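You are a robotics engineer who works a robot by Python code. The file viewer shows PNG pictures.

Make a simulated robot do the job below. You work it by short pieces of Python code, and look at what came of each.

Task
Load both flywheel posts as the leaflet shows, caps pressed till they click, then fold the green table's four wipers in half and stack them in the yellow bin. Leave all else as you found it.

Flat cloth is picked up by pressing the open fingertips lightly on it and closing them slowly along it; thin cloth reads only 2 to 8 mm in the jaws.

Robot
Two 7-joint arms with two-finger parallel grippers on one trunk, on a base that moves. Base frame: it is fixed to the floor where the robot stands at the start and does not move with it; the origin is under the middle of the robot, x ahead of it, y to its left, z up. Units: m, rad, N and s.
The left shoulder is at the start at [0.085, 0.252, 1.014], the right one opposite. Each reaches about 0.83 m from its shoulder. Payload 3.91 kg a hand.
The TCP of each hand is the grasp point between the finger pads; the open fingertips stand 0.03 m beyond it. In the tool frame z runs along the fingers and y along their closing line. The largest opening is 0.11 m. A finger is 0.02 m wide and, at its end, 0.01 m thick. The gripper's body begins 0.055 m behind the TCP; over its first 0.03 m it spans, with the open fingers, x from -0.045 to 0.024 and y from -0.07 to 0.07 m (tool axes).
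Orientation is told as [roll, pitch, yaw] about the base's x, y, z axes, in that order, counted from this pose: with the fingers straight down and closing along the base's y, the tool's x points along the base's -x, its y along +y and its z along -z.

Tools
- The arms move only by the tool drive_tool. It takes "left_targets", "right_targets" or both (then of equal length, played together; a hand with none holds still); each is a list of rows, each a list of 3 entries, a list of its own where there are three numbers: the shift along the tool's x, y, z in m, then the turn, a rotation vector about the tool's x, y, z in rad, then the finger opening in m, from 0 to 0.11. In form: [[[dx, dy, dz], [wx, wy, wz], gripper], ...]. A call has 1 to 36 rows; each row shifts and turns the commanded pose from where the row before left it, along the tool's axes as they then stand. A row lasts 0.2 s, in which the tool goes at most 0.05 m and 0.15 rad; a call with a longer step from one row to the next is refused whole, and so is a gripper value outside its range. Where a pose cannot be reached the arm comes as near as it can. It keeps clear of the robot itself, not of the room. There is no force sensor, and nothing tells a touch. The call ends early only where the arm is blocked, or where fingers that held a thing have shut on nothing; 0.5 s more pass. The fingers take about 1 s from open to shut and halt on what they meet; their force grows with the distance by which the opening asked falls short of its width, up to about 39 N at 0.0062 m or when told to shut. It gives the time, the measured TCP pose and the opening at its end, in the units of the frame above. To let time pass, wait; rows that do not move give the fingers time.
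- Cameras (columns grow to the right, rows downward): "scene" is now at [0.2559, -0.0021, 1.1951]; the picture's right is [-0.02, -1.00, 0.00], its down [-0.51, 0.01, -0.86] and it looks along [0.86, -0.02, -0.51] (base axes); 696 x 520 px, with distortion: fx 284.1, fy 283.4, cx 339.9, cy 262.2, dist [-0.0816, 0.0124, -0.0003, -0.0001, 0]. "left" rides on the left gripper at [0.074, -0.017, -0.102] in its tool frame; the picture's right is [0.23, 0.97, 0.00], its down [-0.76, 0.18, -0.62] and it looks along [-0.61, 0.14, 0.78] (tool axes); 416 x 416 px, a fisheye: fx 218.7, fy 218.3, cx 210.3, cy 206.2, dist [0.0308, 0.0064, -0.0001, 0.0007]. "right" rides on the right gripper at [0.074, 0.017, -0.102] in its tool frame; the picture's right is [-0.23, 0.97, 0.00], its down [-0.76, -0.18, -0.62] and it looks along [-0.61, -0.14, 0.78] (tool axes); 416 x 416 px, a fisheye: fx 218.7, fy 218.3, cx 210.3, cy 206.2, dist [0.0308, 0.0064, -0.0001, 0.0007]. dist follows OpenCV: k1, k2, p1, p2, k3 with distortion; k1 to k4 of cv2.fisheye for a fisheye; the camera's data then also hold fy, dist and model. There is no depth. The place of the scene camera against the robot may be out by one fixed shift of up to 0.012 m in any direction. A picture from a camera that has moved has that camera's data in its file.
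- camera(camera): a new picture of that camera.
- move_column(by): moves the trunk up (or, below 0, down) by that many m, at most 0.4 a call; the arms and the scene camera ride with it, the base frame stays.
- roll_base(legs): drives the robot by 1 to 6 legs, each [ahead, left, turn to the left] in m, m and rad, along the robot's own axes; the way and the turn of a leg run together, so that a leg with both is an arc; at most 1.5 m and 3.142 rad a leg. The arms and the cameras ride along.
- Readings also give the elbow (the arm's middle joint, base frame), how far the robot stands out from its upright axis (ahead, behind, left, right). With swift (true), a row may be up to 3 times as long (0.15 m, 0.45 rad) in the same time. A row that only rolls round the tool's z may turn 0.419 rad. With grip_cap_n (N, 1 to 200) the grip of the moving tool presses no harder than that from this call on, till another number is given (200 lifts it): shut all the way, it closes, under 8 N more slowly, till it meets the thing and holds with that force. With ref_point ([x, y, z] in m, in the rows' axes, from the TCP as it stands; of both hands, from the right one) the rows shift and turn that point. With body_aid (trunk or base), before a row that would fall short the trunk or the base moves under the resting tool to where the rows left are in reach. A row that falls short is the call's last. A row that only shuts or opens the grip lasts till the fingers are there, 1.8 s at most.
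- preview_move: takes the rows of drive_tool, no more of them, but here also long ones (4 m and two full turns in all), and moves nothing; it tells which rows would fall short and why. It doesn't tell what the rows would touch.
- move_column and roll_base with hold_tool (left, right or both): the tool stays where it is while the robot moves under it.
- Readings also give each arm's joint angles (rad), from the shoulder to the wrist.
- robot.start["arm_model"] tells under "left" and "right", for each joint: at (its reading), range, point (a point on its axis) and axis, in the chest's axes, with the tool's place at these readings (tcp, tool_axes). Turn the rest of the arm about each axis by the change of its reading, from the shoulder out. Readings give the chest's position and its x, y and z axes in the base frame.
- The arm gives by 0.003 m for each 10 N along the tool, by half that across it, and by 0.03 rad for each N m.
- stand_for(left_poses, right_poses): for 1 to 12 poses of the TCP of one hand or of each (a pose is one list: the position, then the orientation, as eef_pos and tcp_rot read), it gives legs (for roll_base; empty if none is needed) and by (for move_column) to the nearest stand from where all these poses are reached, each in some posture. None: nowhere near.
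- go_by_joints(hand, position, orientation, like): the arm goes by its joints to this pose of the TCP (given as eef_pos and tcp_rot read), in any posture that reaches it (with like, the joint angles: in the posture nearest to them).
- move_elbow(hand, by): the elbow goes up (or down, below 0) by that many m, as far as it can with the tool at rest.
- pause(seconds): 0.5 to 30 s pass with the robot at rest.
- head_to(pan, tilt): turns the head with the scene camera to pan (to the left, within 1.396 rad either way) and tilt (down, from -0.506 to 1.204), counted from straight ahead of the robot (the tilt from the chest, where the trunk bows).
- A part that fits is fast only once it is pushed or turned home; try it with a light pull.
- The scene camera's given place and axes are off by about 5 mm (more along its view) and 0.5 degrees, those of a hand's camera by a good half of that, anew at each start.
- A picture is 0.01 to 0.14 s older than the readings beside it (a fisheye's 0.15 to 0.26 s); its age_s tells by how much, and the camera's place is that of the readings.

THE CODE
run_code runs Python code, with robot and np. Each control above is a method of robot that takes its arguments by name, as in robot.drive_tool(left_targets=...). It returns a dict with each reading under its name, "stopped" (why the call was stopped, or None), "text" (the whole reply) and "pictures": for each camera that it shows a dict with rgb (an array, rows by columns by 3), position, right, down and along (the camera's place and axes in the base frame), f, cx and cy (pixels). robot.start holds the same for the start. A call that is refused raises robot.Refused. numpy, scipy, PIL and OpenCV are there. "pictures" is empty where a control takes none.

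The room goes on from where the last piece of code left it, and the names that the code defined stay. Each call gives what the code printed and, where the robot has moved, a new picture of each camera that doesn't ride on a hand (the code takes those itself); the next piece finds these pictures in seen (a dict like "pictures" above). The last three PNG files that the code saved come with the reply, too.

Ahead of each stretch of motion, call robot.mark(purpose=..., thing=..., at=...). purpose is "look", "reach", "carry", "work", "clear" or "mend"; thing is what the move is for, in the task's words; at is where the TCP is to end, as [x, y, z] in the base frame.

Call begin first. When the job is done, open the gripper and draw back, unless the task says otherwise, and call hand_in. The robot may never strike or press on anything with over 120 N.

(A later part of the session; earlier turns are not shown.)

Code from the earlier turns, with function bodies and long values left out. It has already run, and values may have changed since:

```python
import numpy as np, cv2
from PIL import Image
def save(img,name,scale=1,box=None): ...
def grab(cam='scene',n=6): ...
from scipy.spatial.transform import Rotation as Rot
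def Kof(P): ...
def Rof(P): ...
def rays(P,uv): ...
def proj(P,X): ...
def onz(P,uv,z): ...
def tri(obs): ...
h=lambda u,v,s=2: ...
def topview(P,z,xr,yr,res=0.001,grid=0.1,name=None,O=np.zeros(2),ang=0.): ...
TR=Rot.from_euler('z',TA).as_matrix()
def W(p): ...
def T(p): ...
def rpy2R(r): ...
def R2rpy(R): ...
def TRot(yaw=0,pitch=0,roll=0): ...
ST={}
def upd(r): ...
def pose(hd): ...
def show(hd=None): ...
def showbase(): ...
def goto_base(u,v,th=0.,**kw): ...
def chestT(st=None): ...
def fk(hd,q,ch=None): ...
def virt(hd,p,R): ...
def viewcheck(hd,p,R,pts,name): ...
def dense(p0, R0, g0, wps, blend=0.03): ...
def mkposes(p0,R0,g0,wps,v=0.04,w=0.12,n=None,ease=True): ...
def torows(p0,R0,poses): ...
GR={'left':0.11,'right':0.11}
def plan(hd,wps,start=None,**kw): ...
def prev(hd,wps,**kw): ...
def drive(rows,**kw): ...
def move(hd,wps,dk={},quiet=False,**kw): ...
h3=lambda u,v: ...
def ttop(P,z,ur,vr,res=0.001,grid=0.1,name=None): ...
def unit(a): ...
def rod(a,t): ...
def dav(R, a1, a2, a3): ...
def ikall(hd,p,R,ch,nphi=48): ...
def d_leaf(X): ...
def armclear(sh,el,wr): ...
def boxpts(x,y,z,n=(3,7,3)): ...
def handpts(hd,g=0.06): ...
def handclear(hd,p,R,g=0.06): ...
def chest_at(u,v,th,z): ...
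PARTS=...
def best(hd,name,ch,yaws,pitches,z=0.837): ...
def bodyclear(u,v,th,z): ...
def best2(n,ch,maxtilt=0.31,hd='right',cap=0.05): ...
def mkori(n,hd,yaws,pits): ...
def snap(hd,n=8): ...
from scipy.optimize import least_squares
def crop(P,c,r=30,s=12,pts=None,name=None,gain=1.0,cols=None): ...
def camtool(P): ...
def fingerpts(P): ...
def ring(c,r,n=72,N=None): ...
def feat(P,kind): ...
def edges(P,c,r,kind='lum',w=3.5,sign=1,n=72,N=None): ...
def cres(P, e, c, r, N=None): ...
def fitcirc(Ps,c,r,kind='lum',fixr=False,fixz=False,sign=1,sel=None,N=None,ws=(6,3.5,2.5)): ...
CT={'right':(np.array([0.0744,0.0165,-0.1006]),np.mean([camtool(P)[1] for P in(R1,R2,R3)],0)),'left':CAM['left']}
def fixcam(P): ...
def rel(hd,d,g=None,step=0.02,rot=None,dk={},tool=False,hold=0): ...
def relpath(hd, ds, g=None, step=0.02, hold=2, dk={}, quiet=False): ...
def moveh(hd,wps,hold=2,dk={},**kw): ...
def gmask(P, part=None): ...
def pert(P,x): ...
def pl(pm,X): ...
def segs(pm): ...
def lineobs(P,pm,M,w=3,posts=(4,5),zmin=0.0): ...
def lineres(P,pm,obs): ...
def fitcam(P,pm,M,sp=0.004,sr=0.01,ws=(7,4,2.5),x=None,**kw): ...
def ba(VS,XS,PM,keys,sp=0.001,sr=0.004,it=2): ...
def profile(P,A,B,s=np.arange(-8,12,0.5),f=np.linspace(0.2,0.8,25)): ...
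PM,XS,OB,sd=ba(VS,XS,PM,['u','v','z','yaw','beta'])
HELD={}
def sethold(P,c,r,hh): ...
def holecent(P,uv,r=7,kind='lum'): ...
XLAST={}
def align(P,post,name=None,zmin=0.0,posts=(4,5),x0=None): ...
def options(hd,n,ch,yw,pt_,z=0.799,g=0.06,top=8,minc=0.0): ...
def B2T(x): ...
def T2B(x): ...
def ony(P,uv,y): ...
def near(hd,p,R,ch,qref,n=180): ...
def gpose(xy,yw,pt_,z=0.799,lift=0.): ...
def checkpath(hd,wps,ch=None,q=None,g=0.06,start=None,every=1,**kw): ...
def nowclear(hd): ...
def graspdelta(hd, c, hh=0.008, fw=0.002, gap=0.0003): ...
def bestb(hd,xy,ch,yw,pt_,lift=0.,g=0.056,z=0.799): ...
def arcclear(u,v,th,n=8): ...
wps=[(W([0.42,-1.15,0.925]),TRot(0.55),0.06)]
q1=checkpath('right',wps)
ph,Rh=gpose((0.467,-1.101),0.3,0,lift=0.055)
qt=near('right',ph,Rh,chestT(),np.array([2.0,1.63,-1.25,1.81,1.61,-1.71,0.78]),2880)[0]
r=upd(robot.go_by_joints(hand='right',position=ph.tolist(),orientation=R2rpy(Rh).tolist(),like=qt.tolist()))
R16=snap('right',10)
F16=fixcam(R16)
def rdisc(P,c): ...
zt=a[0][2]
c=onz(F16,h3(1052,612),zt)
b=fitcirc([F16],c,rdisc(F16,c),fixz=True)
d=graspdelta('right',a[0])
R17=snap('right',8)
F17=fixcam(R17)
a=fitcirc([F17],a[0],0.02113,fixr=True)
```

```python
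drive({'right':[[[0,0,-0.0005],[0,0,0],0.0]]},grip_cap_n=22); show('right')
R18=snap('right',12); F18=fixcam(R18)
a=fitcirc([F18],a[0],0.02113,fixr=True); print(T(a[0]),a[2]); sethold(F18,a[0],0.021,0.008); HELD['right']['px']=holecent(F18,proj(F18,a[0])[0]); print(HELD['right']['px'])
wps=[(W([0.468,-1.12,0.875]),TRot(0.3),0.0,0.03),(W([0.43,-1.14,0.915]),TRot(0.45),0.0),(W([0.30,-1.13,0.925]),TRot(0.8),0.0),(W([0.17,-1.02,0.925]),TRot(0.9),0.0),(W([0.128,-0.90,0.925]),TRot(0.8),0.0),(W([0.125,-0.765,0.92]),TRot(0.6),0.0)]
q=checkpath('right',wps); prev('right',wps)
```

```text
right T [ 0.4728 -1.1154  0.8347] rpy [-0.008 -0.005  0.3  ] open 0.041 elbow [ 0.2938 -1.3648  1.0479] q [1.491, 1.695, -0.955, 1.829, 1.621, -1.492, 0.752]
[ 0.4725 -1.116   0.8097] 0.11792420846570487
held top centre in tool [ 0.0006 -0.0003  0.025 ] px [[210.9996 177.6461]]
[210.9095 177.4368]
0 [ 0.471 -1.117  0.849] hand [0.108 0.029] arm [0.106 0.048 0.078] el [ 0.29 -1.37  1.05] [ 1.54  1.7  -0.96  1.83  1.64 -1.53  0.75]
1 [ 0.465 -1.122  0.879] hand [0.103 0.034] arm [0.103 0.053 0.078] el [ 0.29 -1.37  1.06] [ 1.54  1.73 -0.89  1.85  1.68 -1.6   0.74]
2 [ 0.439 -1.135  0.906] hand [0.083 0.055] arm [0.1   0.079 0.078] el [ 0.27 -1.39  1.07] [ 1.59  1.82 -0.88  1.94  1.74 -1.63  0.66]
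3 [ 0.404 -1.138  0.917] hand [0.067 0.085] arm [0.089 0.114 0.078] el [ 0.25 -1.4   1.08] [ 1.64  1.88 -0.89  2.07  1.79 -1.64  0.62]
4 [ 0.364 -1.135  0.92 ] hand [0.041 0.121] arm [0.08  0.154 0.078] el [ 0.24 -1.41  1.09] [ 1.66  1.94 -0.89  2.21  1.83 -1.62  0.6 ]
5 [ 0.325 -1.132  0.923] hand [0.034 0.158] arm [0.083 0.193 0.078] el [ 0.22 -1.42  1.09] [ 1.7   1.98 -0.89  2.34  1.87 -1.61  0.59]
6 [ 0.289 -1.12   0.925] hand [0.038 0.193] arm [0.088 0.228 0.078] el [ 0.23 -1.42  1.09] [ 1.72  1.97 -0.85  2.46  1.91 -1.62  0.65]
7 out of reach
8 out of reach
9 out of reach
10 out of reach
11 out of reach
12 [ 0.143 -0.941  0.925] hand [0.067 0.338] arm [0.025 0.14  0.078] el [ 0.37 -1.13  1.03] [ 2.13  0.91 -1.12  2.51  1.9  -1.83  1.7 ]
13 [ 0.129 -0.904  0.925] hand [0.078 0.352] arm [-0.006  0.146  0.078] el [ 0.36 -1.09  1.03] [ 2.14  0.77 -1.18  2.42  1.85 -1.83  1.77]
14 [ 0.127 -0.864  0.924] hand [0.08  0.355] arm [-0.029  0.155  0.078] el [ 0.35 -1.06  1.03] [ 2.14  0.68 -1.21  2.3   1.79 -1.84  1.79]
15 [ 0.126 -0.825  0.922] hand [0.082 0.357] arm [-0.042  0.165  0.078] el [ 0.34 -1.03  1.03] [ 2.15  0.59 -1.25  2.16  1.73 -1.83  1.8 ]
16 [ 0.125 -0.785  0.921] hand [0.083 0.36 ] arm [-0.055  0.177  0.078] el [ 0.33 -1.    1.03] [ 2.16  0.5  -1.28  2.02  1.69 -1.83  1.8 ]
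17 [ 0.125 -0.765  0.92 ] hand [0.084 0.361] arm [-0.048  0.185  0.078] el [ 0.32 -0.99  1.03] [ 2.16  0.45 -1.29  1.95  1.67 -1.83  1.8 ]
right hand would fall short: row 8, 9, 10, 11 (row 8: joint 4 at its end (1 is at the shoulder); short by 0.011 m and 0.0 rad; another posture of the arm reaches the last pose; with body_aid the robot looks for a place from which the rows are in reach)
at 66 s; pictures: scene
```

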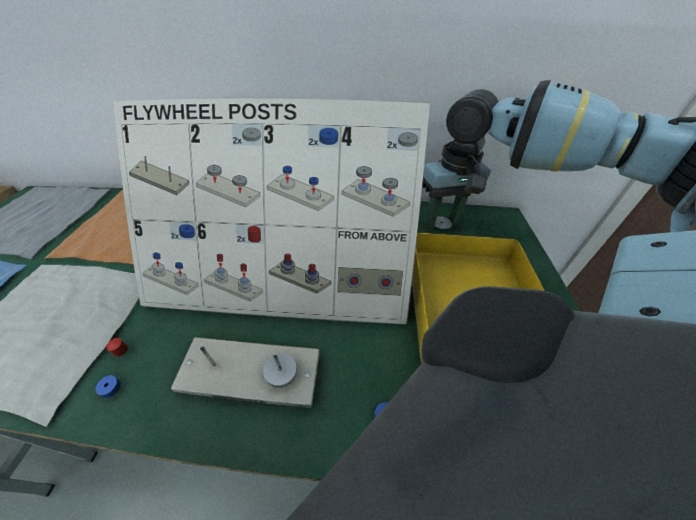

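```python
im1=crop(F17,(211,175),40,8,proj(F17,ring(fitcirc([F17],a[0],0.02113,fixr=True)[0],0.021,36)),gain=1.5)
im2=crop(F18,(211,175),40,8,proj(F18,ring(a[0],0.021,36)),gain=1.5)
Image.fromarray(np.hstack([im1,im2])).save('a.png')
LS=np.array([0.013,-0.005,0.003])
def d_leaf(X):
    X=X-LS; a=np.array([0.203,0.808]); b=np.array([0.360,1.071]); L=np.linalg.norm(b-a); e=(b-a)/L
    y=X[...,[0,2]]-a; s=np.clip(y@e,0,L); dp=np.linalg.norm(y-s[...,None]*e,axis=-1)
    dv=np.maximum(0,np.maximum(X[...,1]+0.588,-1.013-X[...,1]))
    return np.hypot(dp,dv)-0.003
WALL=0.567
PARTS.update(sp_r=(0.5248,-1.045),capb=(0.454,-1.036),d1=(0.472,-0.845),d2=(0.513,-0.937),postL=(0.135,-0.765),postR=(0.137,-0.855))
def atel(hd,xy,ch,yw,pt_,lift,ez,g=0.056):
    p,R=gpose(xy,yw,pt_,0.803,lift); s=ikall(hd,p,R,ch,96)
    if s is None: return -1
    E=T(s['el']); sh=T(s['sh']); wr=T(s['wr']); side=np.cross(wr-sh,E-sh)[:,2]<0
    ok=(s['q'][:,5]<0)&side&(s['q'][:,1]<1.6)&(s['q'][:,3]>0.45)
    if not ok.any(): return -1
    i=np.where(ok)[0][np.argmin(np.abs(E[ok,2]-ez))]
    return round(float(min(np.min(armclear(s['sh'],s['el'][i],s['wr'])),*handclear(hd,p,R,g))),3)
for th in(1.2,1.4,1.57,1.75):
    for v in(-1.27,-1.32,-1.37,-1.42,-1.47,-1.52):
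        u=0.1
        while bodyclear(u+0.0,v,th,1.037)[0]<0.03 or bodyclear(u,v,th,1.037)[1]<0.045: u-=0.005
        ch=chest_at(u+0.008,v-0.003,th,1.037)
        print((round(u,3),v,th),np.round(bodyclear(u,v,th,1.037),2),'d1',[atel('right',PARTS['d1'],ch,y,p_,0.01,1.0) for y,p_ in((0,0.1),(1.2,-0.3),(1.57,-0.3),(1.57,-0.2))],'d2',[atel('right',PARTS['d2'],ch,0,p_,0.01,1.0) for p_ in(-0.1,-0.2)],'sp',atel('right',PARTS['sp_r'],ch,0,-0.25,0.01,1.0),'pL',atel('right',PARTS['postL'],ch,1.4,-0.3,0.07,1.05),'pR',[atel('right',PARTS['postR'],ch,1.2,-0.15,0.07,ez) for ez in(1.02,1.1)])
```

```text
(-0.23, -1.27, 1.2) [0.03 0.06] d1 [-0.018, -0.001, 0.009, 0.004] d2 [0.018, 0.015] sp 0.02 pL 0.019 pR [0.02, 0.054]
(-0.24, -1.32, 1.2) [0.06 0.05] d1 [-1, -0.014, -0.005, -0.017] d2 [0.013, 0.006] sp 0.02 pL 0.053 pR [0.048, 0.063]
(-0.25, -1.37, 1.2) [0.1  0.05] d1 [-1, -1, -1, -1] d2 [-1, -0.016] sp 0.02 pL 0.066 pR [0.063, 0.063]
(-0.245, -1.42, 1.2) [0.14 0.05] d1 [-1, -1, -1, -1] d2 [-1, -1] sp 0.02 pL 0.066 pR [0.063, 0.063]
(-0.155, -1.47, 1.2) [0.16 0.05] d1 [-1, -1, -1, -1] d2 [-1, -1] sp 0.02 pL -1 pR [0.063, 0.063]
(-0.02, -1.52, 1.2) [0.16 0.05] d1 [-1, -1, -1, -1] d2 [-1, -1] sp -0.015 pL -1 pR [-1, -1]
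(-0.23, -1.27, 1.4) [0.03 0.07] d1 [0.005, 0.002, 0.014, 0.009] d2 [0.018, 0.016] sp 0.02 pL -0.009 pR [-0.001, 0.036]
(-0.23, -1.32, 1.4) [0.03 0.06] d1 [-0.018, -0.002, 0.009, 0.003] d2 [0.018, 0.014] sp 0.02 pL 0.022 pR [0.018, 0.051]
(-0.22, -1.37, 1.4) [0.05 0.05] d1 [-1, -0.005, 0.005, -0.003] d2 [0.018, 0.013] sp 0.02 pL 0.044 pR [0.035, 0.063]
(-0.225, -1.42, 1.4) [0.1  0.05] d1 [-1, -0.024, -1, -1] d2 [0.003, 0.001] sp 0.02 pL 0.066 pR [0.063, 0.063]
(-0.22, -1.47, 1.4) [0.15 0.05] d1 [-1, -1, -1, -1] d2 [-1, -1] sp 0.02 pL 0.066 pR [0.063, 0.063]
(-0.01, -1.52, 1.4) [0.16 0.05] d1 [-1, 0.023, 0.025, 0.025] d2 [0.01, 0.022] sp -0.048 pL -1 pR [0.063, 0.063]
(-0.225, -1.27, 1.57) [0.03 0.08] d1 [0.012, 0.001, 0.011, 0.007] d2 [0.018, 0.013] sp 0.02 pL -0.025 pR [-0.007, 0.017]
(-0.225, -1.32, 1.57) [0.03 0.07] d1 [-0.002, -0.0, 0.01, 0.006] d2 [0.018, 0.014] sp 0.02 pL 0.003 pR [0.009, 0.039]
(-0.22, -1.37, 1.57) [0.03 0.07] d1 [-0.026, -0.003, 0.009, 0.002] d2 [0.018, 0.013] sp 0.02 pL 0.023 pR [0.02, 0.059]
(-0.2, -1.42, 1.57) [0.06 0.05] d1 [-1, -0.001, 0.008, -0.0] d2 [0.018, 0.015] sp 0.02 pL 0.041 pR [0.032, 0.063]
(-0.2, -1.47, 1.57) [0.11 0.05] d1 [-1, -0.017, -0.011, -1] d2 [0.012, 0.006] sp 0.02 pL 0.066 pR [0.059, 0.063]
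(-0.175, -1.52, 1.57) [0.16 0.05] d1 [-1, -1, -1, -1] d2 [-1, -0.001] sp 0.02 pL 0.066 pR [0.063, 0.063]
(-0.23, -1.27, 1.75) [0.03 0.07] d1 [-0.0, -0.009, 0.001, -0.002] d2 [0.014, 0.003] sp 0.02 pL -0.023 pR [0.005, 0.005]
(-0.22, -1.32, 1.75) [0.03 0.07] d1 [-0.001, -0.005, 0.007, 0.003] d2 [0.018, 0.009] sp 0.02 pL -0.008 pR [0.003, 0.01]
(-0.21, -1.37, 1.75) [0.03 0.07] d1 [-0.007, -0.002, 0.008, 0.005] d2 [0.018, 0.012] sp 0.02 pL 0.006 pR [0.012, 0.032]
(-0.18, -1.42, 1.75) [0.03 0.05] d1 [-0.005, 0.005, 0.017, 0.01] d2 [0.018, 0.02] sp 0.02 pL 0.012 pR [0.009, 0.048]
(-0.17, -1.47, 1.75) [0.08 0.05] d1 [-1, 0.002, 0.012, 0.004] d2 [0.018, 0.018] sp 0.02 pL 0.037 pR [0.028, 0.062]
(-0.16, -1.52, 1.75) [0.13 0.05] d1 [-1, -0.008, 0.001, -1] d2 [0.018, 0.014] sp 0.02 pL 0.066 pR [0.052, 0.063]
at 66 s; pictures: a.png
```

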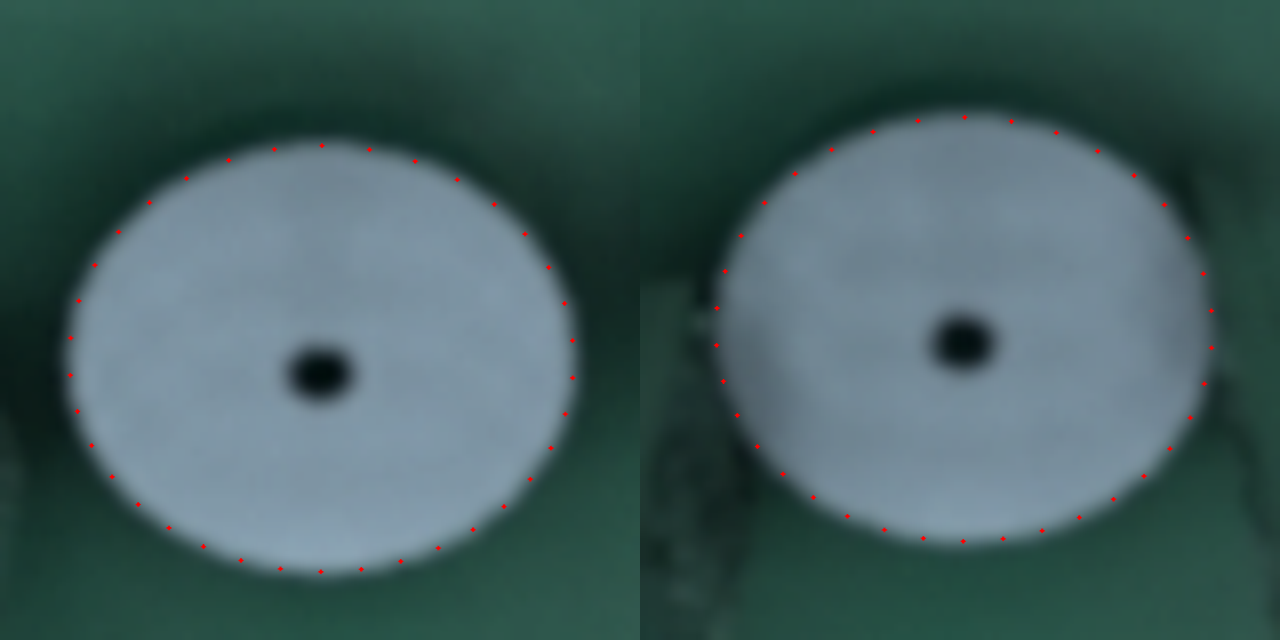

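```python
Image.fromarray(np.hstack([crop(F17,(270,165),140,2,None,gain=1.5),crop(F18,(270,165),140,2,None,gain=1.5)])).resize((1680,840),Image.BICUBIC).save('a.png')
for F in(F16,F17,F18):
    b=fitcirc([F],W([0.453,-1.037,0.822]),0.0095,'red',fixz=True); print(T(b[0]),b[1],proj(F,b[0]))
```

```text
[ 0.454  -1.0374  0.822 ] 0.010161757742024904 [[289.579  148.5838]]
[ 0.4553 -1.0365  0.822 ] 0.010207601823405176 [[333.2547 176.6697]]
[ 0.4535 -1.0391  0.822 ] 0.009973643746675065 [[330.6662 173.1084]]
at 66 s; pictures: a.png
```

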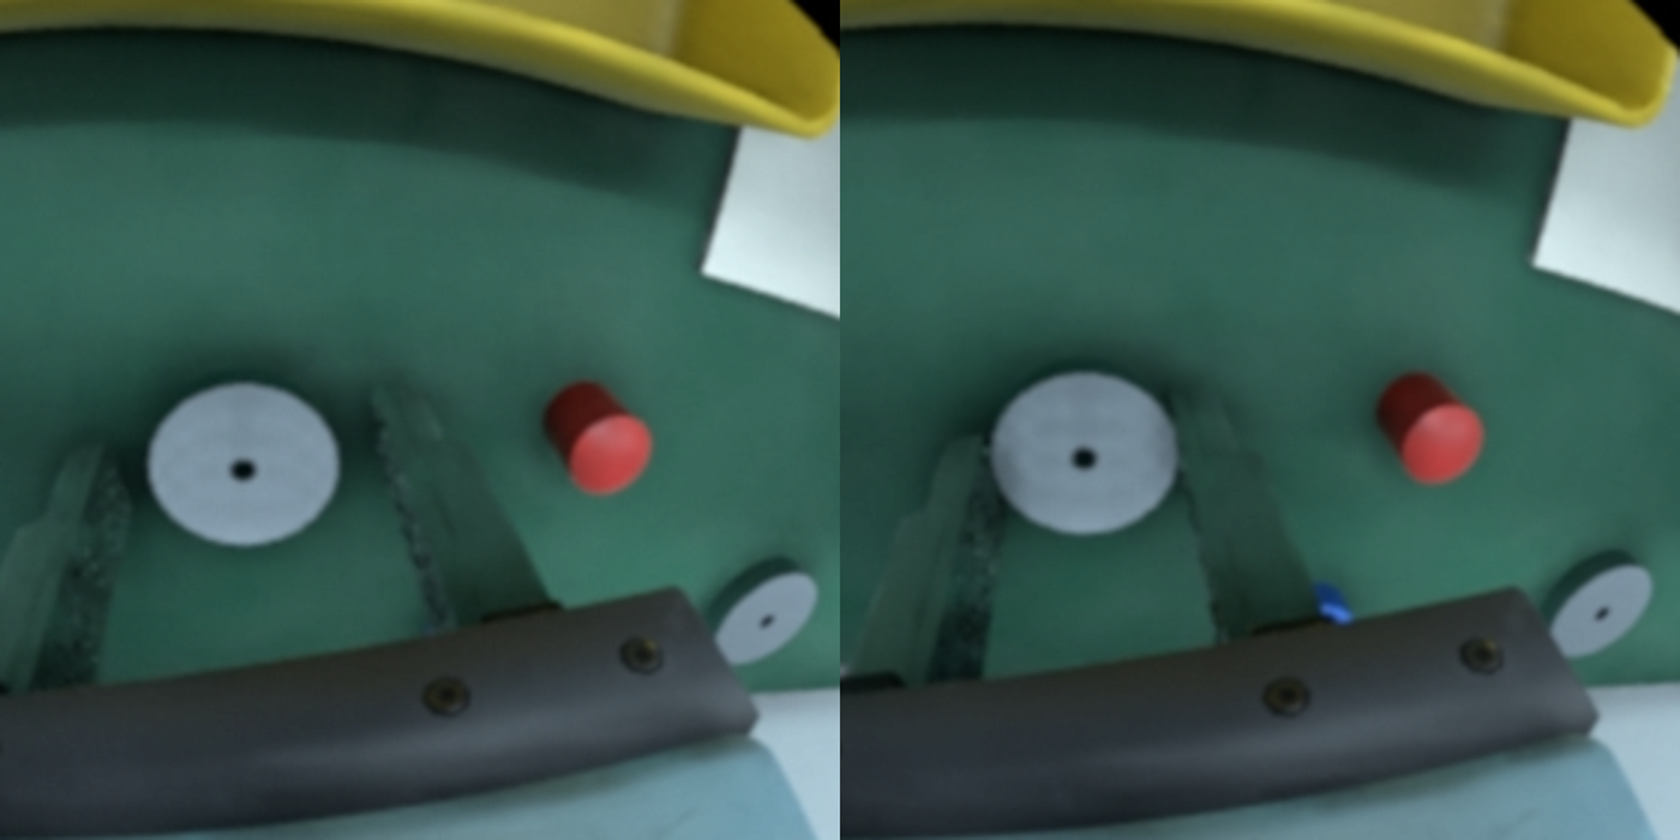

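```python
robot.mark(purpose='carry',thing='flywheel disc to the left post',at=W([0.125,-0.76,0.84]).tolist())
moveh('right',[(W([0.468,-1.12,0.875]),TRot(0.3),0.0,0.03),(W([0.43,-1.14,0.92]),TRot(0.5),0.0)],hold=0)
arcclear(-0.33,-0.85,0.35,4)
r=goto_base(-0.33,-0.85,0.35); show()
upd(robot.head_to(pan=-0.3,tilt=0.85))
R19=snap('right',8); print(holecent(R19,HELD['right']['px']))
wps=[(W([0.15,-1.05,0.93]),TRot(0.1),0.0),(W([0.125,-0.765,0.92]),TRot(0.35),0.0)]
q=checkpath('right',wps,every=2); prev('right',wps)
```

```text
right T [ 0.4302 -1.1403  0.9199] rpy [0.003 0.    0.502] open 0.041 elbow [ 0.2598 -1.3958  1.0759] q [1.611, 1.845, -0.864, 1.965, 1.772, -1.662, 0.576]
[-0.25 -1.01] 0.76 [0.08 0.19] [-0.02 -0.62  0.95] 0.24 0.368 [ 0.37 -1.18  0.92] 0.088 0.121
[-0.29 -0.96] 0.62 [0.13 0.24] [-0.01 -0.61  0.95] 0.226 0.354 [ 0.31 -1.22  0.92] 0.116 0.162
[-0.31 -0.91] 0.49 [0.17 0.28] [ 0.01 -0.59  0.95] 0.211 0.337 [ 0.25 -1.24  0.92] 0.147 0.208
[-0.33 -0.85] 0.35 [0.21 0.32] [ 0.04 -0.58  0.95] 0.194 0.319 [ 0.18 -1.25  0.92] 0.182 0.254
stopped None
base [-0.3226 -0.8557  0.    ] 0.34299999999999997 chest [-0.2629 -0.8322  1.0344] [ 0.6708  0.479  -0.5662] [-0.283, 0.231] [0.47, 0.32, 0.52, 0.64]
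left T [ 0.0418 -0.589   0.9491] rpy [ 0.    -0.302 -0.104] open 0.025 elbow [-0.14   -0.3156  1.041 ] q [2.199, 0.7, -1.222, 2.234, -1.597, 1.705, -2.072]
right T [ 0.1816 -1.259   0.9198] rpy [ 0.004  0.    -0.051] open 0.041 elbow [-0.0975 -1.3876  1.0761] q [1.609, 1.845, -0.864, 1.967, 1.77, -1.662, 0.578]
[211.0819 177.5639]
0 [ 0.179 -1.24   0.921] hand [0.169 0.341] arm [0.242 0.344 0.078] el [-0.09 -1.39  1.07] [ 1.63  1.82 -0.85  2.01  1.77 -1.68  0.63]
2 [ 0.167 -1.165  0.924] hand [0.115 0.354] arm [0.198 0.355 0.078] el [-0.05 -1.38  1.04] [ 1.71  1.65 -0.83  2.15  1.76 -1.79  0.86]
4 [ 0.156 -1.089  0.928] hand [0.096 0.361] arm [0.173 0.366 0.078] el [ 0.02 -1.34  1.01] [ 1.76  1.41 -0.79  2.24  1.76 -1.9   1.11]
6 [ 0.147 -1.013  0.929] hand [0.092 0.366] arm [0.157 0.373 0.062] el [ 0.09 -1.29  0.99] [ 1.82  1.13 -0.82  2.26  1.74 -2.    1.32]
8 [ 0.14  -0.937  0.926] hand [0.093 0.369] arm [0.131 0.364 0.058] el [ 0.13 -1.21  0.98] [ 1.92  0.88 -0.95  2.21  1.7  -2.01  1.45]
10 [ 0.133 -0.86   0.923] hand [0.096 0.372] arm [0.116 0.352 0.059] el [ 0.16 -1.14  0.98] [ 1.98  0.64 -1.05  2.1   1.64 -2.    1.51]
12 [ 0.127 -0.784  0.921] hand [0.099 0.375] arm [0.08  0.343 0.061] el [ 0.17 -1.06  0.99] [ 2.01  0.42 -1.11  1.94  1.57 -1.99  1.5 ]
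every row is in reach
at 72 s; pictures: scene
```

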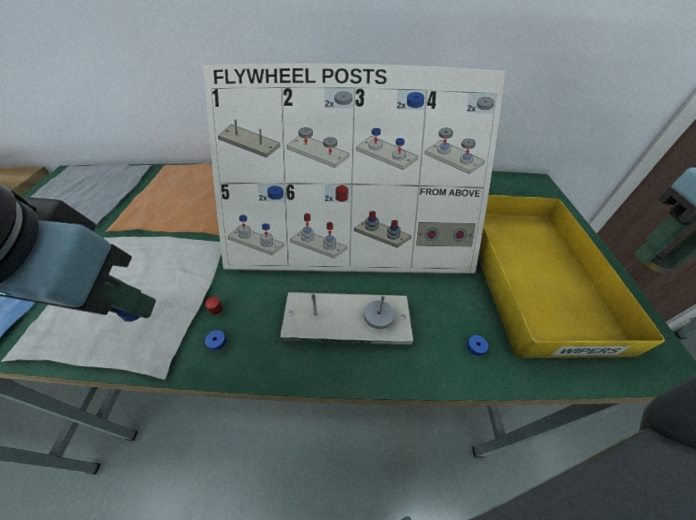

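```python
wps=[(W([0.15,-1.05,0.92]),TRot(0.1),0.0),(W([0.127,-0.765,0.915]),TRot(0.25),0.0)]
moveh('right',wps)
def rehold(P,kind='lum'):
    # follow small shifts of the held part in the picture, keeping its range
    H=HELD[P['hd']]; px=holecent(P,H['px'],kind=kind); d=px-H['px']
    if 'hc0' not in H: H['hc0']=H['hc'].copy()
    F=fixcam(P); uv=proj(F,F['position']+Rof(F)@H['hc0'])[0]+d
    H['hc']=Rof(F).T@rays(F,uv)[0]*np.linalg.norm(H['hc0']); print('hole moved px',d)
def x0from(P,pairs):
    F=fixcam(P); X=np.array([pl(PM,a)[0] for a,b in pairs]); uv=np.array([b for a,b in pairs])
    return least_squares(lambda x:np.r_[(proj(pert(F,x),X)-uv).ravel(),x[:3]/0.01,x[3:]/0.01],np.zeros(6),x_scale=1e-3).x
R20=snap('right',12); rehold(R20); save(R20['rgb'],'r.png',3)
F=fixcam(R20); print(proj(F,pl(PM,[[-0.0375,-0.09,0],[-0.0375,0.09,0],[0.0375,-0.09,0],[0.0375,0.09,0]]))*3)
```

```text
right T [ 0.1262 -0.7644  0.9136] rpy [0.002 0.002 0.247] open 0.041 elbow [ 0.1697 -1.0667  1.057 ] q [2.25, 0.438, -1.433, 1.89, 1.698, -1.709, 1.562]
hole moved px [-0.0144  0.0892]
[[254.3044 319.1146]
 [799.2918 291.3078]
 [302.0311 508.158 ]
 [776.9795 498.6939]]
at 75 s; pictures: scene, r.png
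```

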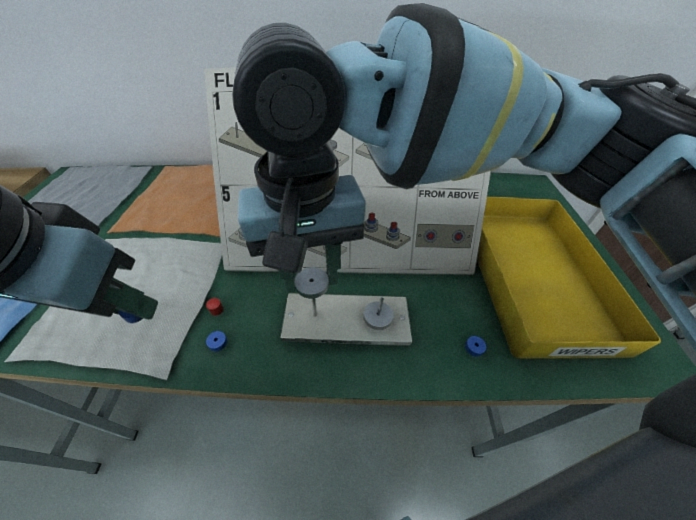

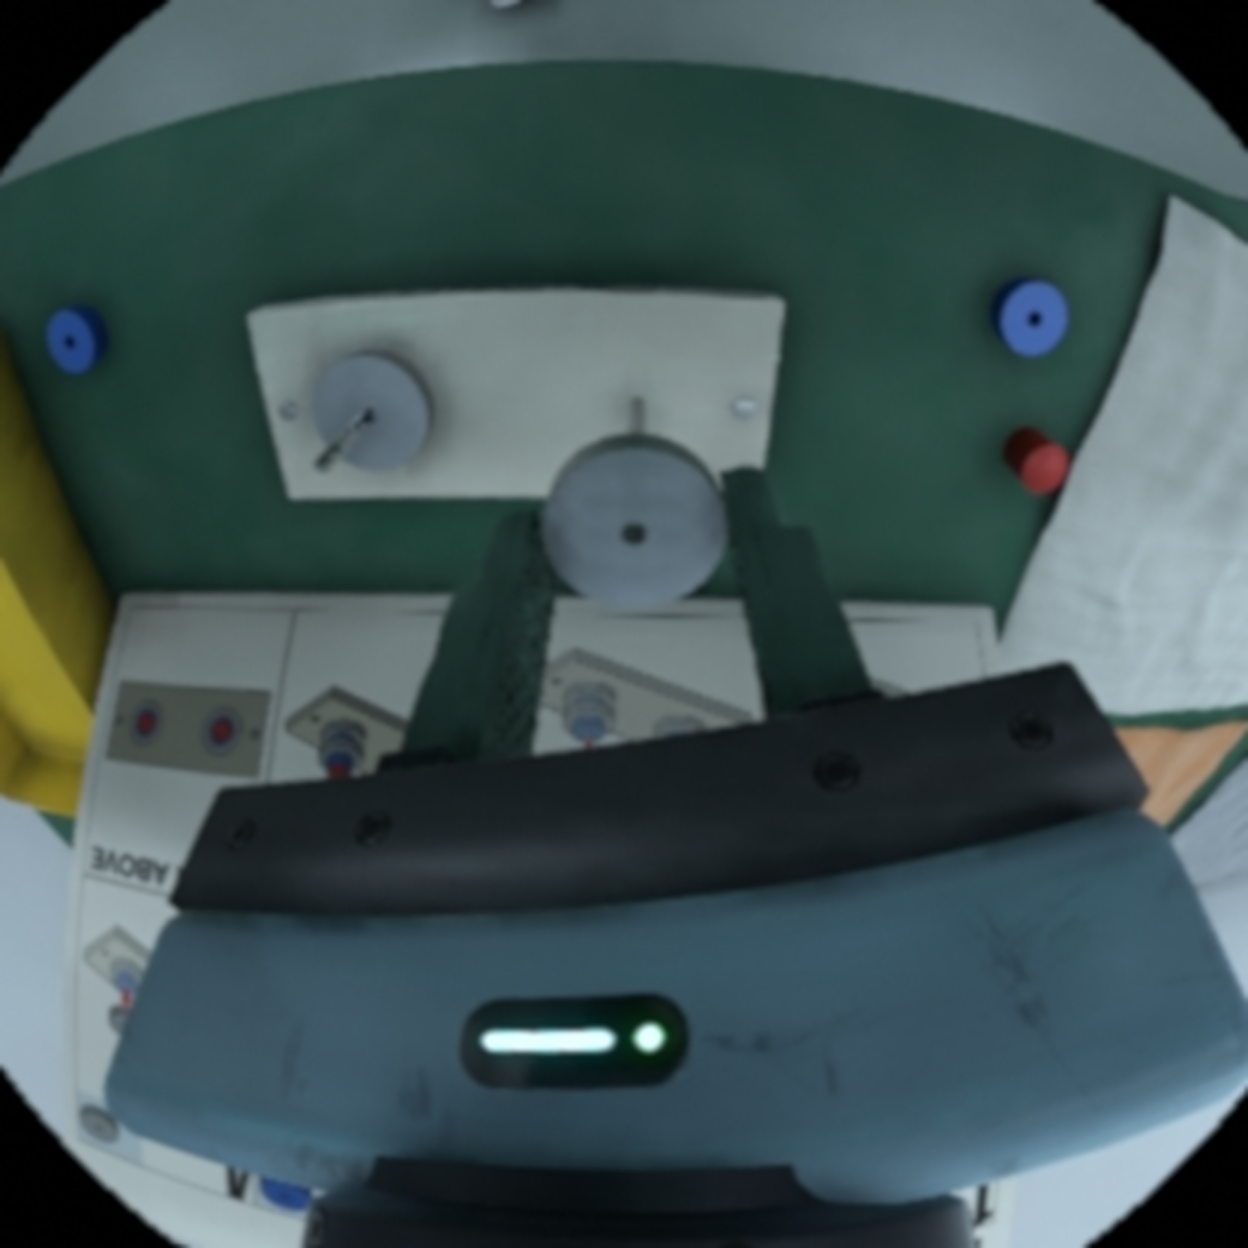

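```python
def align(P,post,name=None,zmin=0.0,posts=(4,5),x0=None,ws=(7,4,2.5)):
    F=fixcam(P); H=HELD[P['hd']]; c=F['position']+Rof(F)@H['hc']
    M=gmask(F,(c,H['r'],H['hh']))
    x,obs,m=fitcam(F,PM,M,sp=0.02,sr=0.008,x=x0,zmin=zmin,posts=posts,ws=ws); Q=pert(F,x); XLAST[P['hd']]=x
    c=Q['position']+Rof(Q)@H['hc']; up=Rof(Q)@H['up']; bot=c-up*H['hh']
    tip=pl(PM,[0,PM['d']*(1 if post=='L' else -1),PM['H']])[0]; off=(tip-bot)@TR
    print('x',x,'n',[len(o) for o in obs],'res %.3f'%m,'| tip-bottom mm',np.round(off*1000,2),'up',np.round(up@TR,3))
    if name:
        pts=np.concatenate([proj(Q,A+(B-A)*np.linspace(0,1,12)[:,None]) for A,B in segs(PM)]+[proj(Q,ring(c,H['r'],24)),proj(Q,c)])
        crop(Q,(208,140),140,4,pts,name,gain=1.2)
    return off,Q
CR=[[-0.0375,-0.09,0],[-0.0375,0.09,0],[0.0375,-0.09,0],[0.0375,0.09,0]]
x0=x0from(R20,[(CR[0],h3(249,314)),(CR[1],h3(784,299)),(CR[2],h3(290,498))])
off,Q=align(R20,'L',posts=(5,),x0=x0)
relpath('right',[[off[0],off[1],off[2]+0.003,0.012]])
R21=snap('right',12); rehold(R21); off,Q=align(R21,'L','a.png',posts=(5,),x0=XLAST['right'])
```

```text
x [-0.0061  0.0045  0.0003 -0.0088 -0.0176  0.0355] n [40, 14, 19, 20, 0, 4] res 0.112 | tip-bottom mm [ -0.96   0.16 -22.85] up [-0.005  0.005  1.   ]
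right T [ 0.1254 -0.7642  0.8948] rpy [0.002 0.002 0.247] open 0.041 elbow [ 0.1696 -1.0674  1.046 ] q [2.218, 0.44, -1.452, 1.904, 1.662, -1.686, 1.567]
hole moved px [0.036  0.4639]
x [-0.0066  0.0035 -0.0008 -0.0006 -0.0218  0.0327] n [40, 12, 18, 20, 0, 0] res 0.104 | tip-bottom mm [-0.52  0.03 -3.58] up [-0.011 -0.001  1.   ]
at 76 s; pictures: scene, a.png
```

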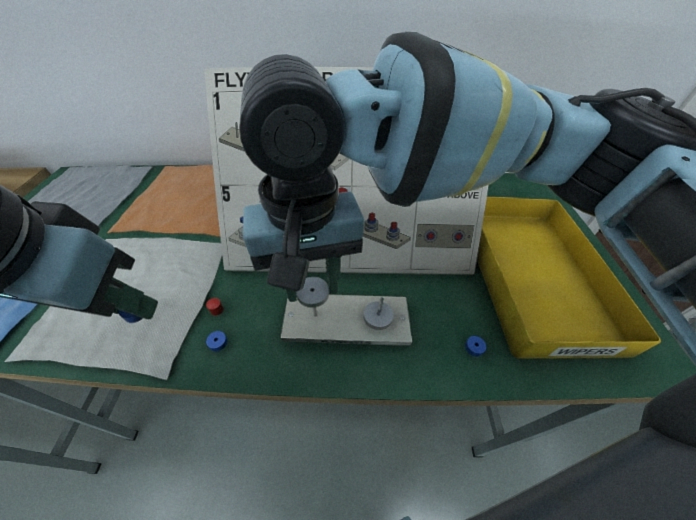

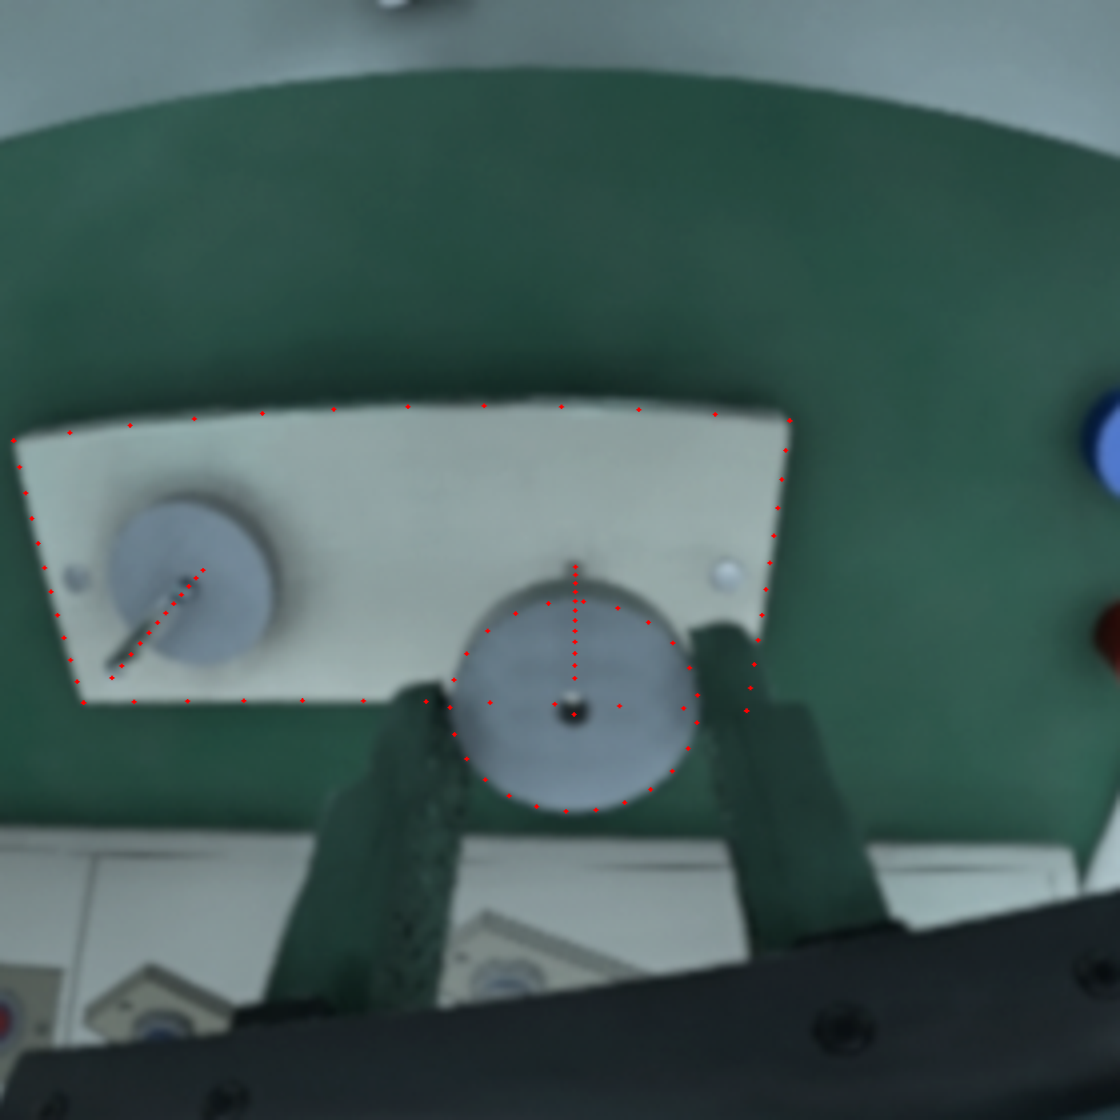

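```python
HELD['right']['hc']=HELD['right']['hc0'].copy()
def thread(hd,post,off,depth=0.011,**kw):
    z0=pose(hd)[0][2]; dz=off[2]-depth
    relpath(hd,[[off[0],off[1],dz,0.0055]],hold=1)
    P=snap(hd,10); o,Q=align(P,post,x0=XLAST[hd],**kw); crop(P,(211,170),50,8,None,'a.png',gain=1.3)
    short=pose(hd)[0][2]-(z0+dz); print('short mm',round(short*1000,1)); return o,short
off,short=thread('right','L',np.array([-0.0002,0,off[2]]),posts=())
```

```text
right T [ 0.1248 -0.7647  0.8801] rpy [0.    0.002 0.247] open 0.041 elbow [ 0.1706 -1.0677  1.0379] q [2.194, 0.443, -1.468, 1.915, 1.632, -1.669, 1.569]
x [-0.007   0.0039  0.0028 -0.001  -0.0214  0.0361] n [40, 12, 18, 20, 0, 0] res 0.089 | tip-bottom mm [0.65 0.02 7.68] up [-0.011  0.001  1.   ]
short mm -0.1
at 77 s; pictures: scene, a.png
```

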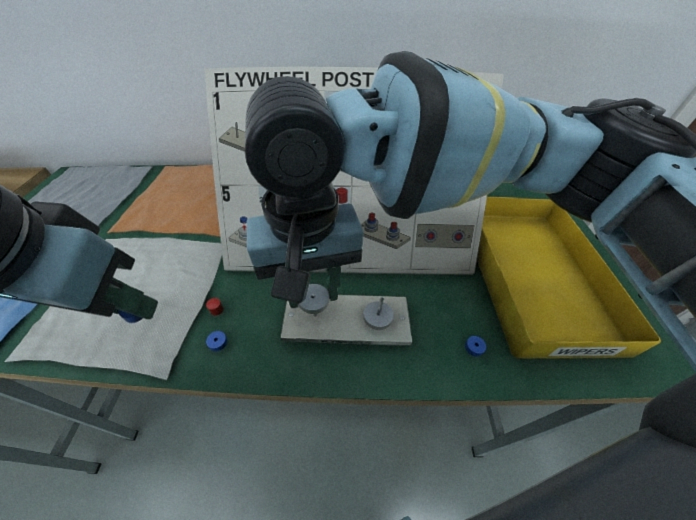

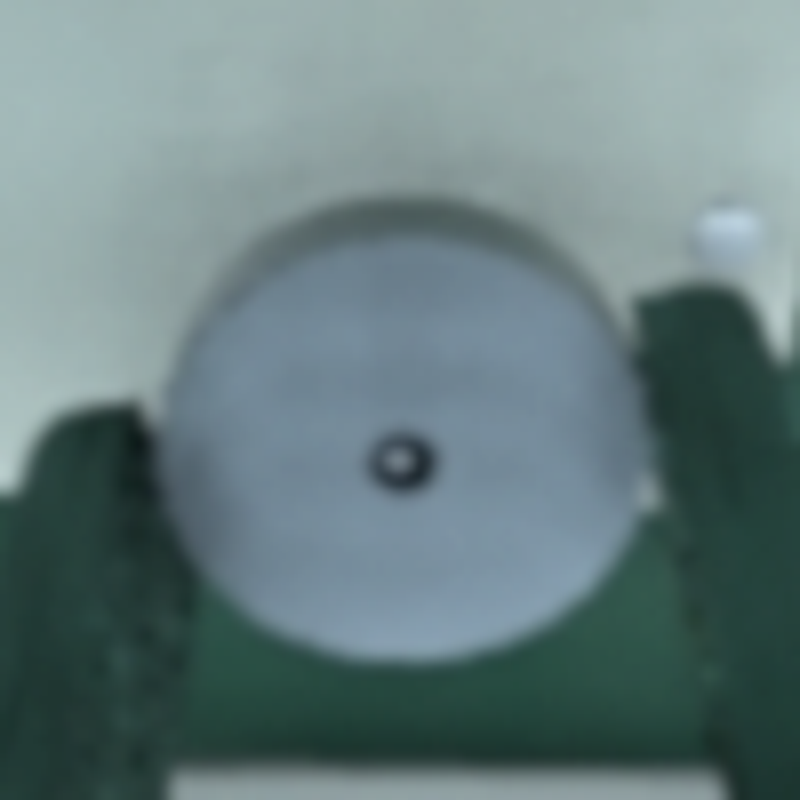

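```python
def seat(hd,dist,gopen,dxy=(0,0),thing='',nxt=None):
    relpath(hd,[[dxy[0],dxy[1],-(dist-0.01),0.015],[0,0,-0.01,0.005]] if dist>0.014 else [[dxy[0],dxy[1],-dist,0.005]],hold=1)
    p=pose(hd)[0]
    robot.mark(purpose='clear',thing=thing,at=(p+[0,0,0.07]).tolist())
    drive({hd:[[[0,0,0],[0,0,0],gopen]]})
def told(hd,X):
    # plate-frame point -> where this arm's readings put it, from the last alignment
    x=XLAST[hd]; c=pose(hd)[0]+pose(hd)[1]@CT[hd][0]; return c+Rot.from_rotvec(-x[3:]).apply(np.array(X)-c-x[:3])
sprT=T(told('right',W([0.0887,-0.983,0.8063]))); print(sprT)
seat('right',0.040,0.056,(0.0004,0),'flywheel disc on the left post')
p=T(pose('right')[0])
robot.mark(purpose='reach',thing='blue spacer',at=W([sprT[0],sprT[1],0.83]).tolist())
wps=[(W([p[0],p[1],0.90]),None,0.056,0.03),(W([0.11,-0.80,0.915]),None,0.05),(W([0.10,-0.91,0.912]),TRot(0.2),0.046),(W([sprT[0],sprT[1],0.872]),TRot(0.2),0.046)]
checkpath('right',wps,every=3)
moveh('right',wps)
R22=snap('right',10); F22=fixcam(R22); save(R22['rgb'],'r.png',2)
def rsp(P,c): return 0.0130+0.16*np.linalg.norm(c-P['position'])/218.5
c=W(sprT); a=fitcirc([F22],c,rsp(F22,c),'blue',fixr=True); print(T(a[0]),a[2],graspdelta('right',a[0],0.0095))
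```

```text
[ 0.0827 -0.9889  0.8011]
right T [ 0.1248 -0.7653  0.8429] rpy [0.004 0.004 0.247] open 0.041 elbow [ 0.1706 -1.0708  1.0161] q [2.126, 0.452, -1.508, 1.922, 1.555, -1.621, 1.566]
0 [ 0.126 -0.766  0.856] hand [0.069 0.38 ] arm [0.1   0.342 0.082] el [ 0.17 -1.07  1.02] [ 2.15  0.45 -1.49  1.92  1.58 -1.64  1.56]
3 [ 0.108 -0.821  0.914] hand [0.112 0.398] arm [0.134 0.347 0.082] el [ 0.16 -1.12  1.05] [ 2.23  0.6  -1.39  2.09  1.73 -1.73  1.62]
6 [ 0.094 -0.936  0.899] hand [0.117 0.415] arm [0.162 0.391 0.082] el [ 0.12 -1.24  1.04] [ 2.18  0.98 -1.35  2.38  1.74 -1.72  1.55]
right T [ 0.0829 -0.9879  0.8715] rpy [-0.003 -0.003  0.205] open 0.046 elbow [ 0.0788 -1.2942  1.027 ] q [2.128, 1.19, -1.386, 2.501, 1.677, -1.676, 1.452]
[ 0.084  -0.989   0.8075] 0.08871256699363028 [ 0.0011 -0.0011 -0.0432]
at 81 s; pictures: scene, r.png
```

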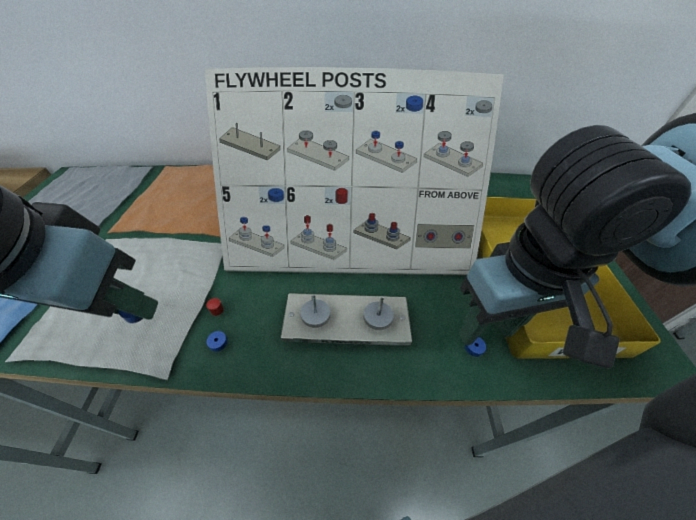

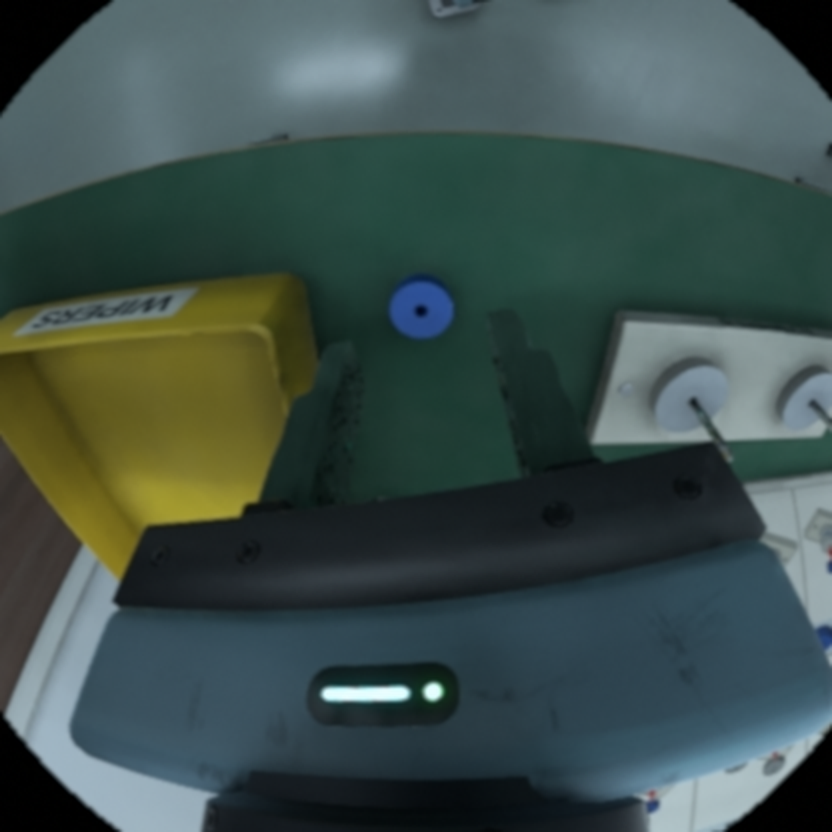

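```python
d=graspdelta('right',a[0],0.0095,gap=0.001); p,R=pose('right')
print(robot.preview_move(right_targets=[[(R.T@TR@d/4).tolist(),[0,0,0],0.046]]*4)['text'])
x=near('right',p+TR@d,R,chestT(),np.array(ST['right_joint angles'])); print(x)
```

```text
every row is in reach
(array([ 1.9912,  1.2001, -1.416 ,  2.5056,  1.5212, -1.6185,  1.4364]), array([ 0.075 , -1.2968,  1.0064]), array([0.1604, 0.4206, 0.0785]), np.float64(0.007677290805014447))
at 81 s; pictures: scene
```

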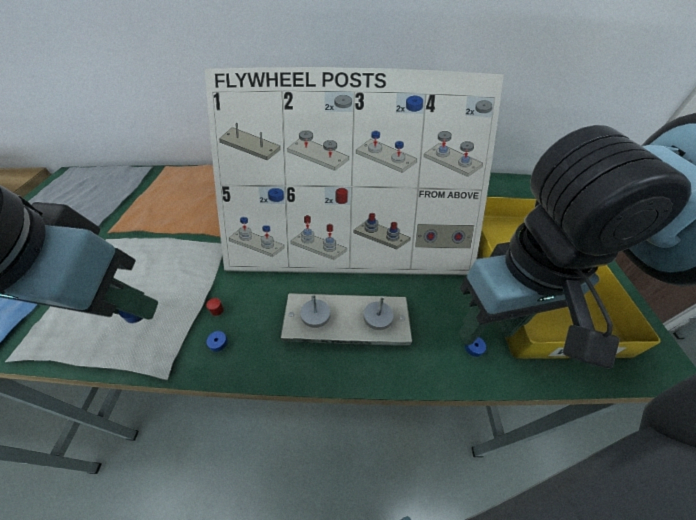

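```python
def pick(hd,c,kind,gap=0.001,cap=22):
    r_=dict(disc=0.021,sp=0.013)[kind]; hh=dict(disc=0.008,sp=0.0095)[kind]; ft='lum' if kind=='disc' else 'blue'; rf=rdisc if kind=='disc' else rsp
    d=graspdelta(hd,c,hh,gap=gap); low=min(0.016,-d[2]*0.6)
    relpath(hd,[[d[0],d[1],d[2]+low,0.018],[0,0,-low,0.008]],hold=2)
    F=fixcam(snap(hd,8)); a=fitcirc([F],c,rf(F,c),ft,fixr=True); e=graspdelta(hd,a[0],hh,gap=gap); print('before grip',T(a[0]),round(a[2],2),'left to go',e)
    if not(a[2]<0.3) or np.abs(e).max()>0.005: save(F['rgb'],'a.png',2); print('NOT GRIPPED'); return None
    e[2]=min(e[2],0.0); dt=pose(hd)[1].T@(TR@e)
    rows=([[dt.tolist(),[0,0,0],GR[hd]]] if np.linalg.norm(e)>0.0012 else [])+[[[0,0,0],[0,0,0],0.0]]
    drive({hd:rows},grip_cap_n=cap); show(hd)
    F=fixcam(snap(hd,12)); a=fitcirc([F],a[0],rf(F,a[0]),ft,fixr=True); print('gripped',T(a[0]),round(a[2],2)); sethold(F,a[0],r_,hh)
    HELD[hd]['px']=holecent(F,proj(F,a[0])[0],kind=ft); print(HELD[hd]['px'])
    crop(F,(211,172),44,10,proj(F,np.r_[ring(a[0],r_,36),ring(a[0]-[0,0,hh],r_,36)]),'a.png',gain=1.6)
    return F
F23=pick('right',a[0],'sp')
```

```text
right T [ 0.0842 -0.9893  0.8291] rpy [-0.005 -0.003  0.205] open 0.046 elbow [ 0.0761 -1.2967  1.01  ] q [2.021, 1.199, -1.447, 2.505, 1.525, -1.611, 1.438]
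before grip [ 0.0846 -0.9903  0.8075] 0.11 left to go [ 0.0003 -0.0009 -0.0001]
right T [ 0.0841 -0.9893  0.829 ] rpy [-0.005 -0.003  0.205] open 0.0246 elbow [ 0.0761 -1.2967  1.01  ] q [2.021, 1.199, -1.447, 2.505, 1.524, -1.611, 1.438]
gripped [ 0.0851 -0.9897  0.8065] 0.2
held top centre in tool [-0.0008 -0.0005  0.0225] px [[211.1859 181.2539]]
[211.0645 181.2344]
at 84 s; pictures: scene, a.png
```

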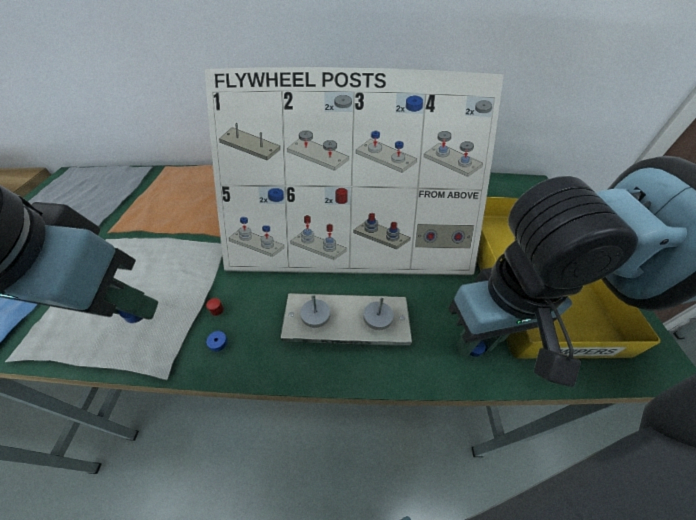

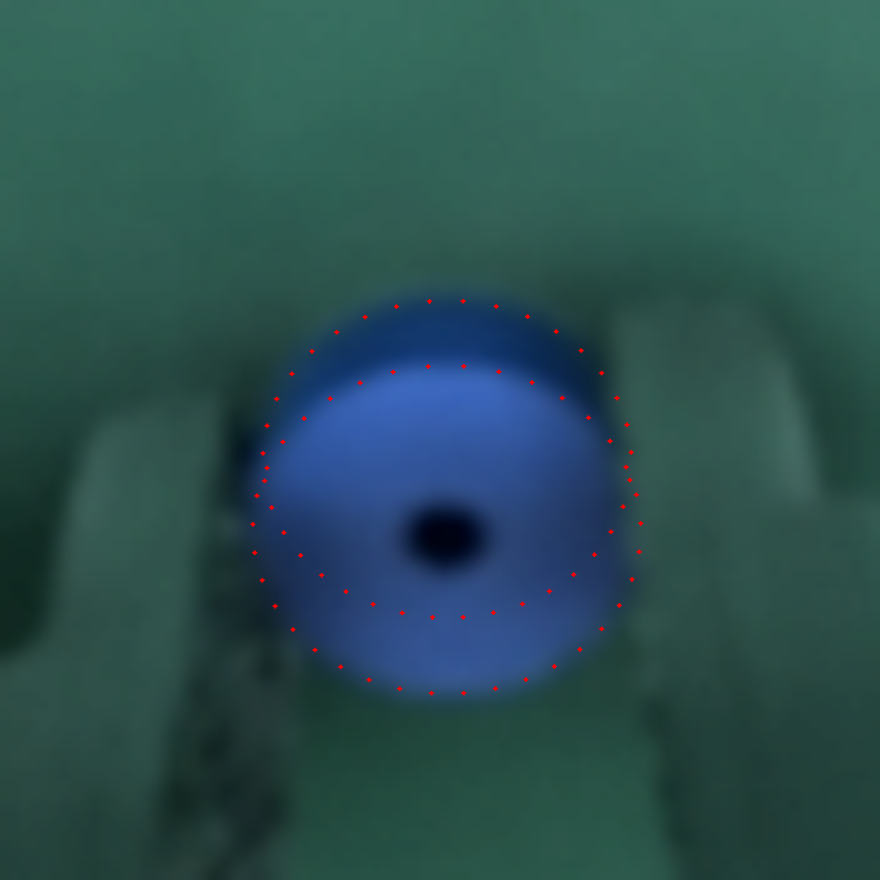

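```python
px=HELD['right']['px']; sethold(F23,onz(F23,px,0.8073),0.013,0.0097); HELD['right']['px']=px
robot.mark(purpose='carry',thing='blue spacer to the right post',at=W([0.124,-0.855,0.85]).tolist())
wps=[(W([0.09,-0.982,0.87]),TRot(0.2),0.0,0.03),(W([0.11,-0.92,0.912]),None,0.0),(W([0.124,-0.8548,0.912]),TRot(0.2),0.0)]
moveh('right',wps)
R24=snap('right',12); print(holecent(R24,px,kind='blue')-px); off,Q=align(R24,'R',posts=(),x0=XLAST['right'])
relpath('right',[[off[0],off[1],off[2]+0.003,0.012]])
R25=snap('right',12); print(holecent(R25,px,kind='blue')-px); off,Q=align(R25,'R','a.png',posts=(),x0=XLAST['right'])
```

```text
held top centre in tool [-0.0002 -0.0004  0.0217] px [[211.0645 181.2344]]
right T [ 0.1239 -0.8541  0.9121] rpy [-0.002  0.     0.205] open 0.0246 elbow [ 0.1565 -1.1565  1.0509] q [2.234, 0.709, -1.403, 2.128, 1.726, -1.724, 1.573]
[0.0274 0.0701]
x [-0.0055  0.0044 -0.0024 -0.0031 -0.0253  0.0302] n [40, 20, 17, 19, 0, 0] res 0.088 | tip-bottom mm [  0.75   0.13 -20.99] up [-0.02   0.007  1.   ]
right T [ 0.1249 -0.8539  0.8934] rpy [-0.002  0.     0.205] open 0.0246 elbow [ 0.1575 -1.1576  1.0409] q [2.199, 0.714, -1.424, 2.138, 1.681, -1.7, 1.569]
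[-0.0593  0.0697]
x [-0.0047  0.0047 -0.0018 -0.0031 -0.0214  0.0313] n [40, 20, 17, 20, 0, 0] res 0.105 | tip-bottom mm [-0.52 -0.34 -2.49] up [-0.016  0.006  1.   ]
at 87 s; pictures: scene, a.png
```

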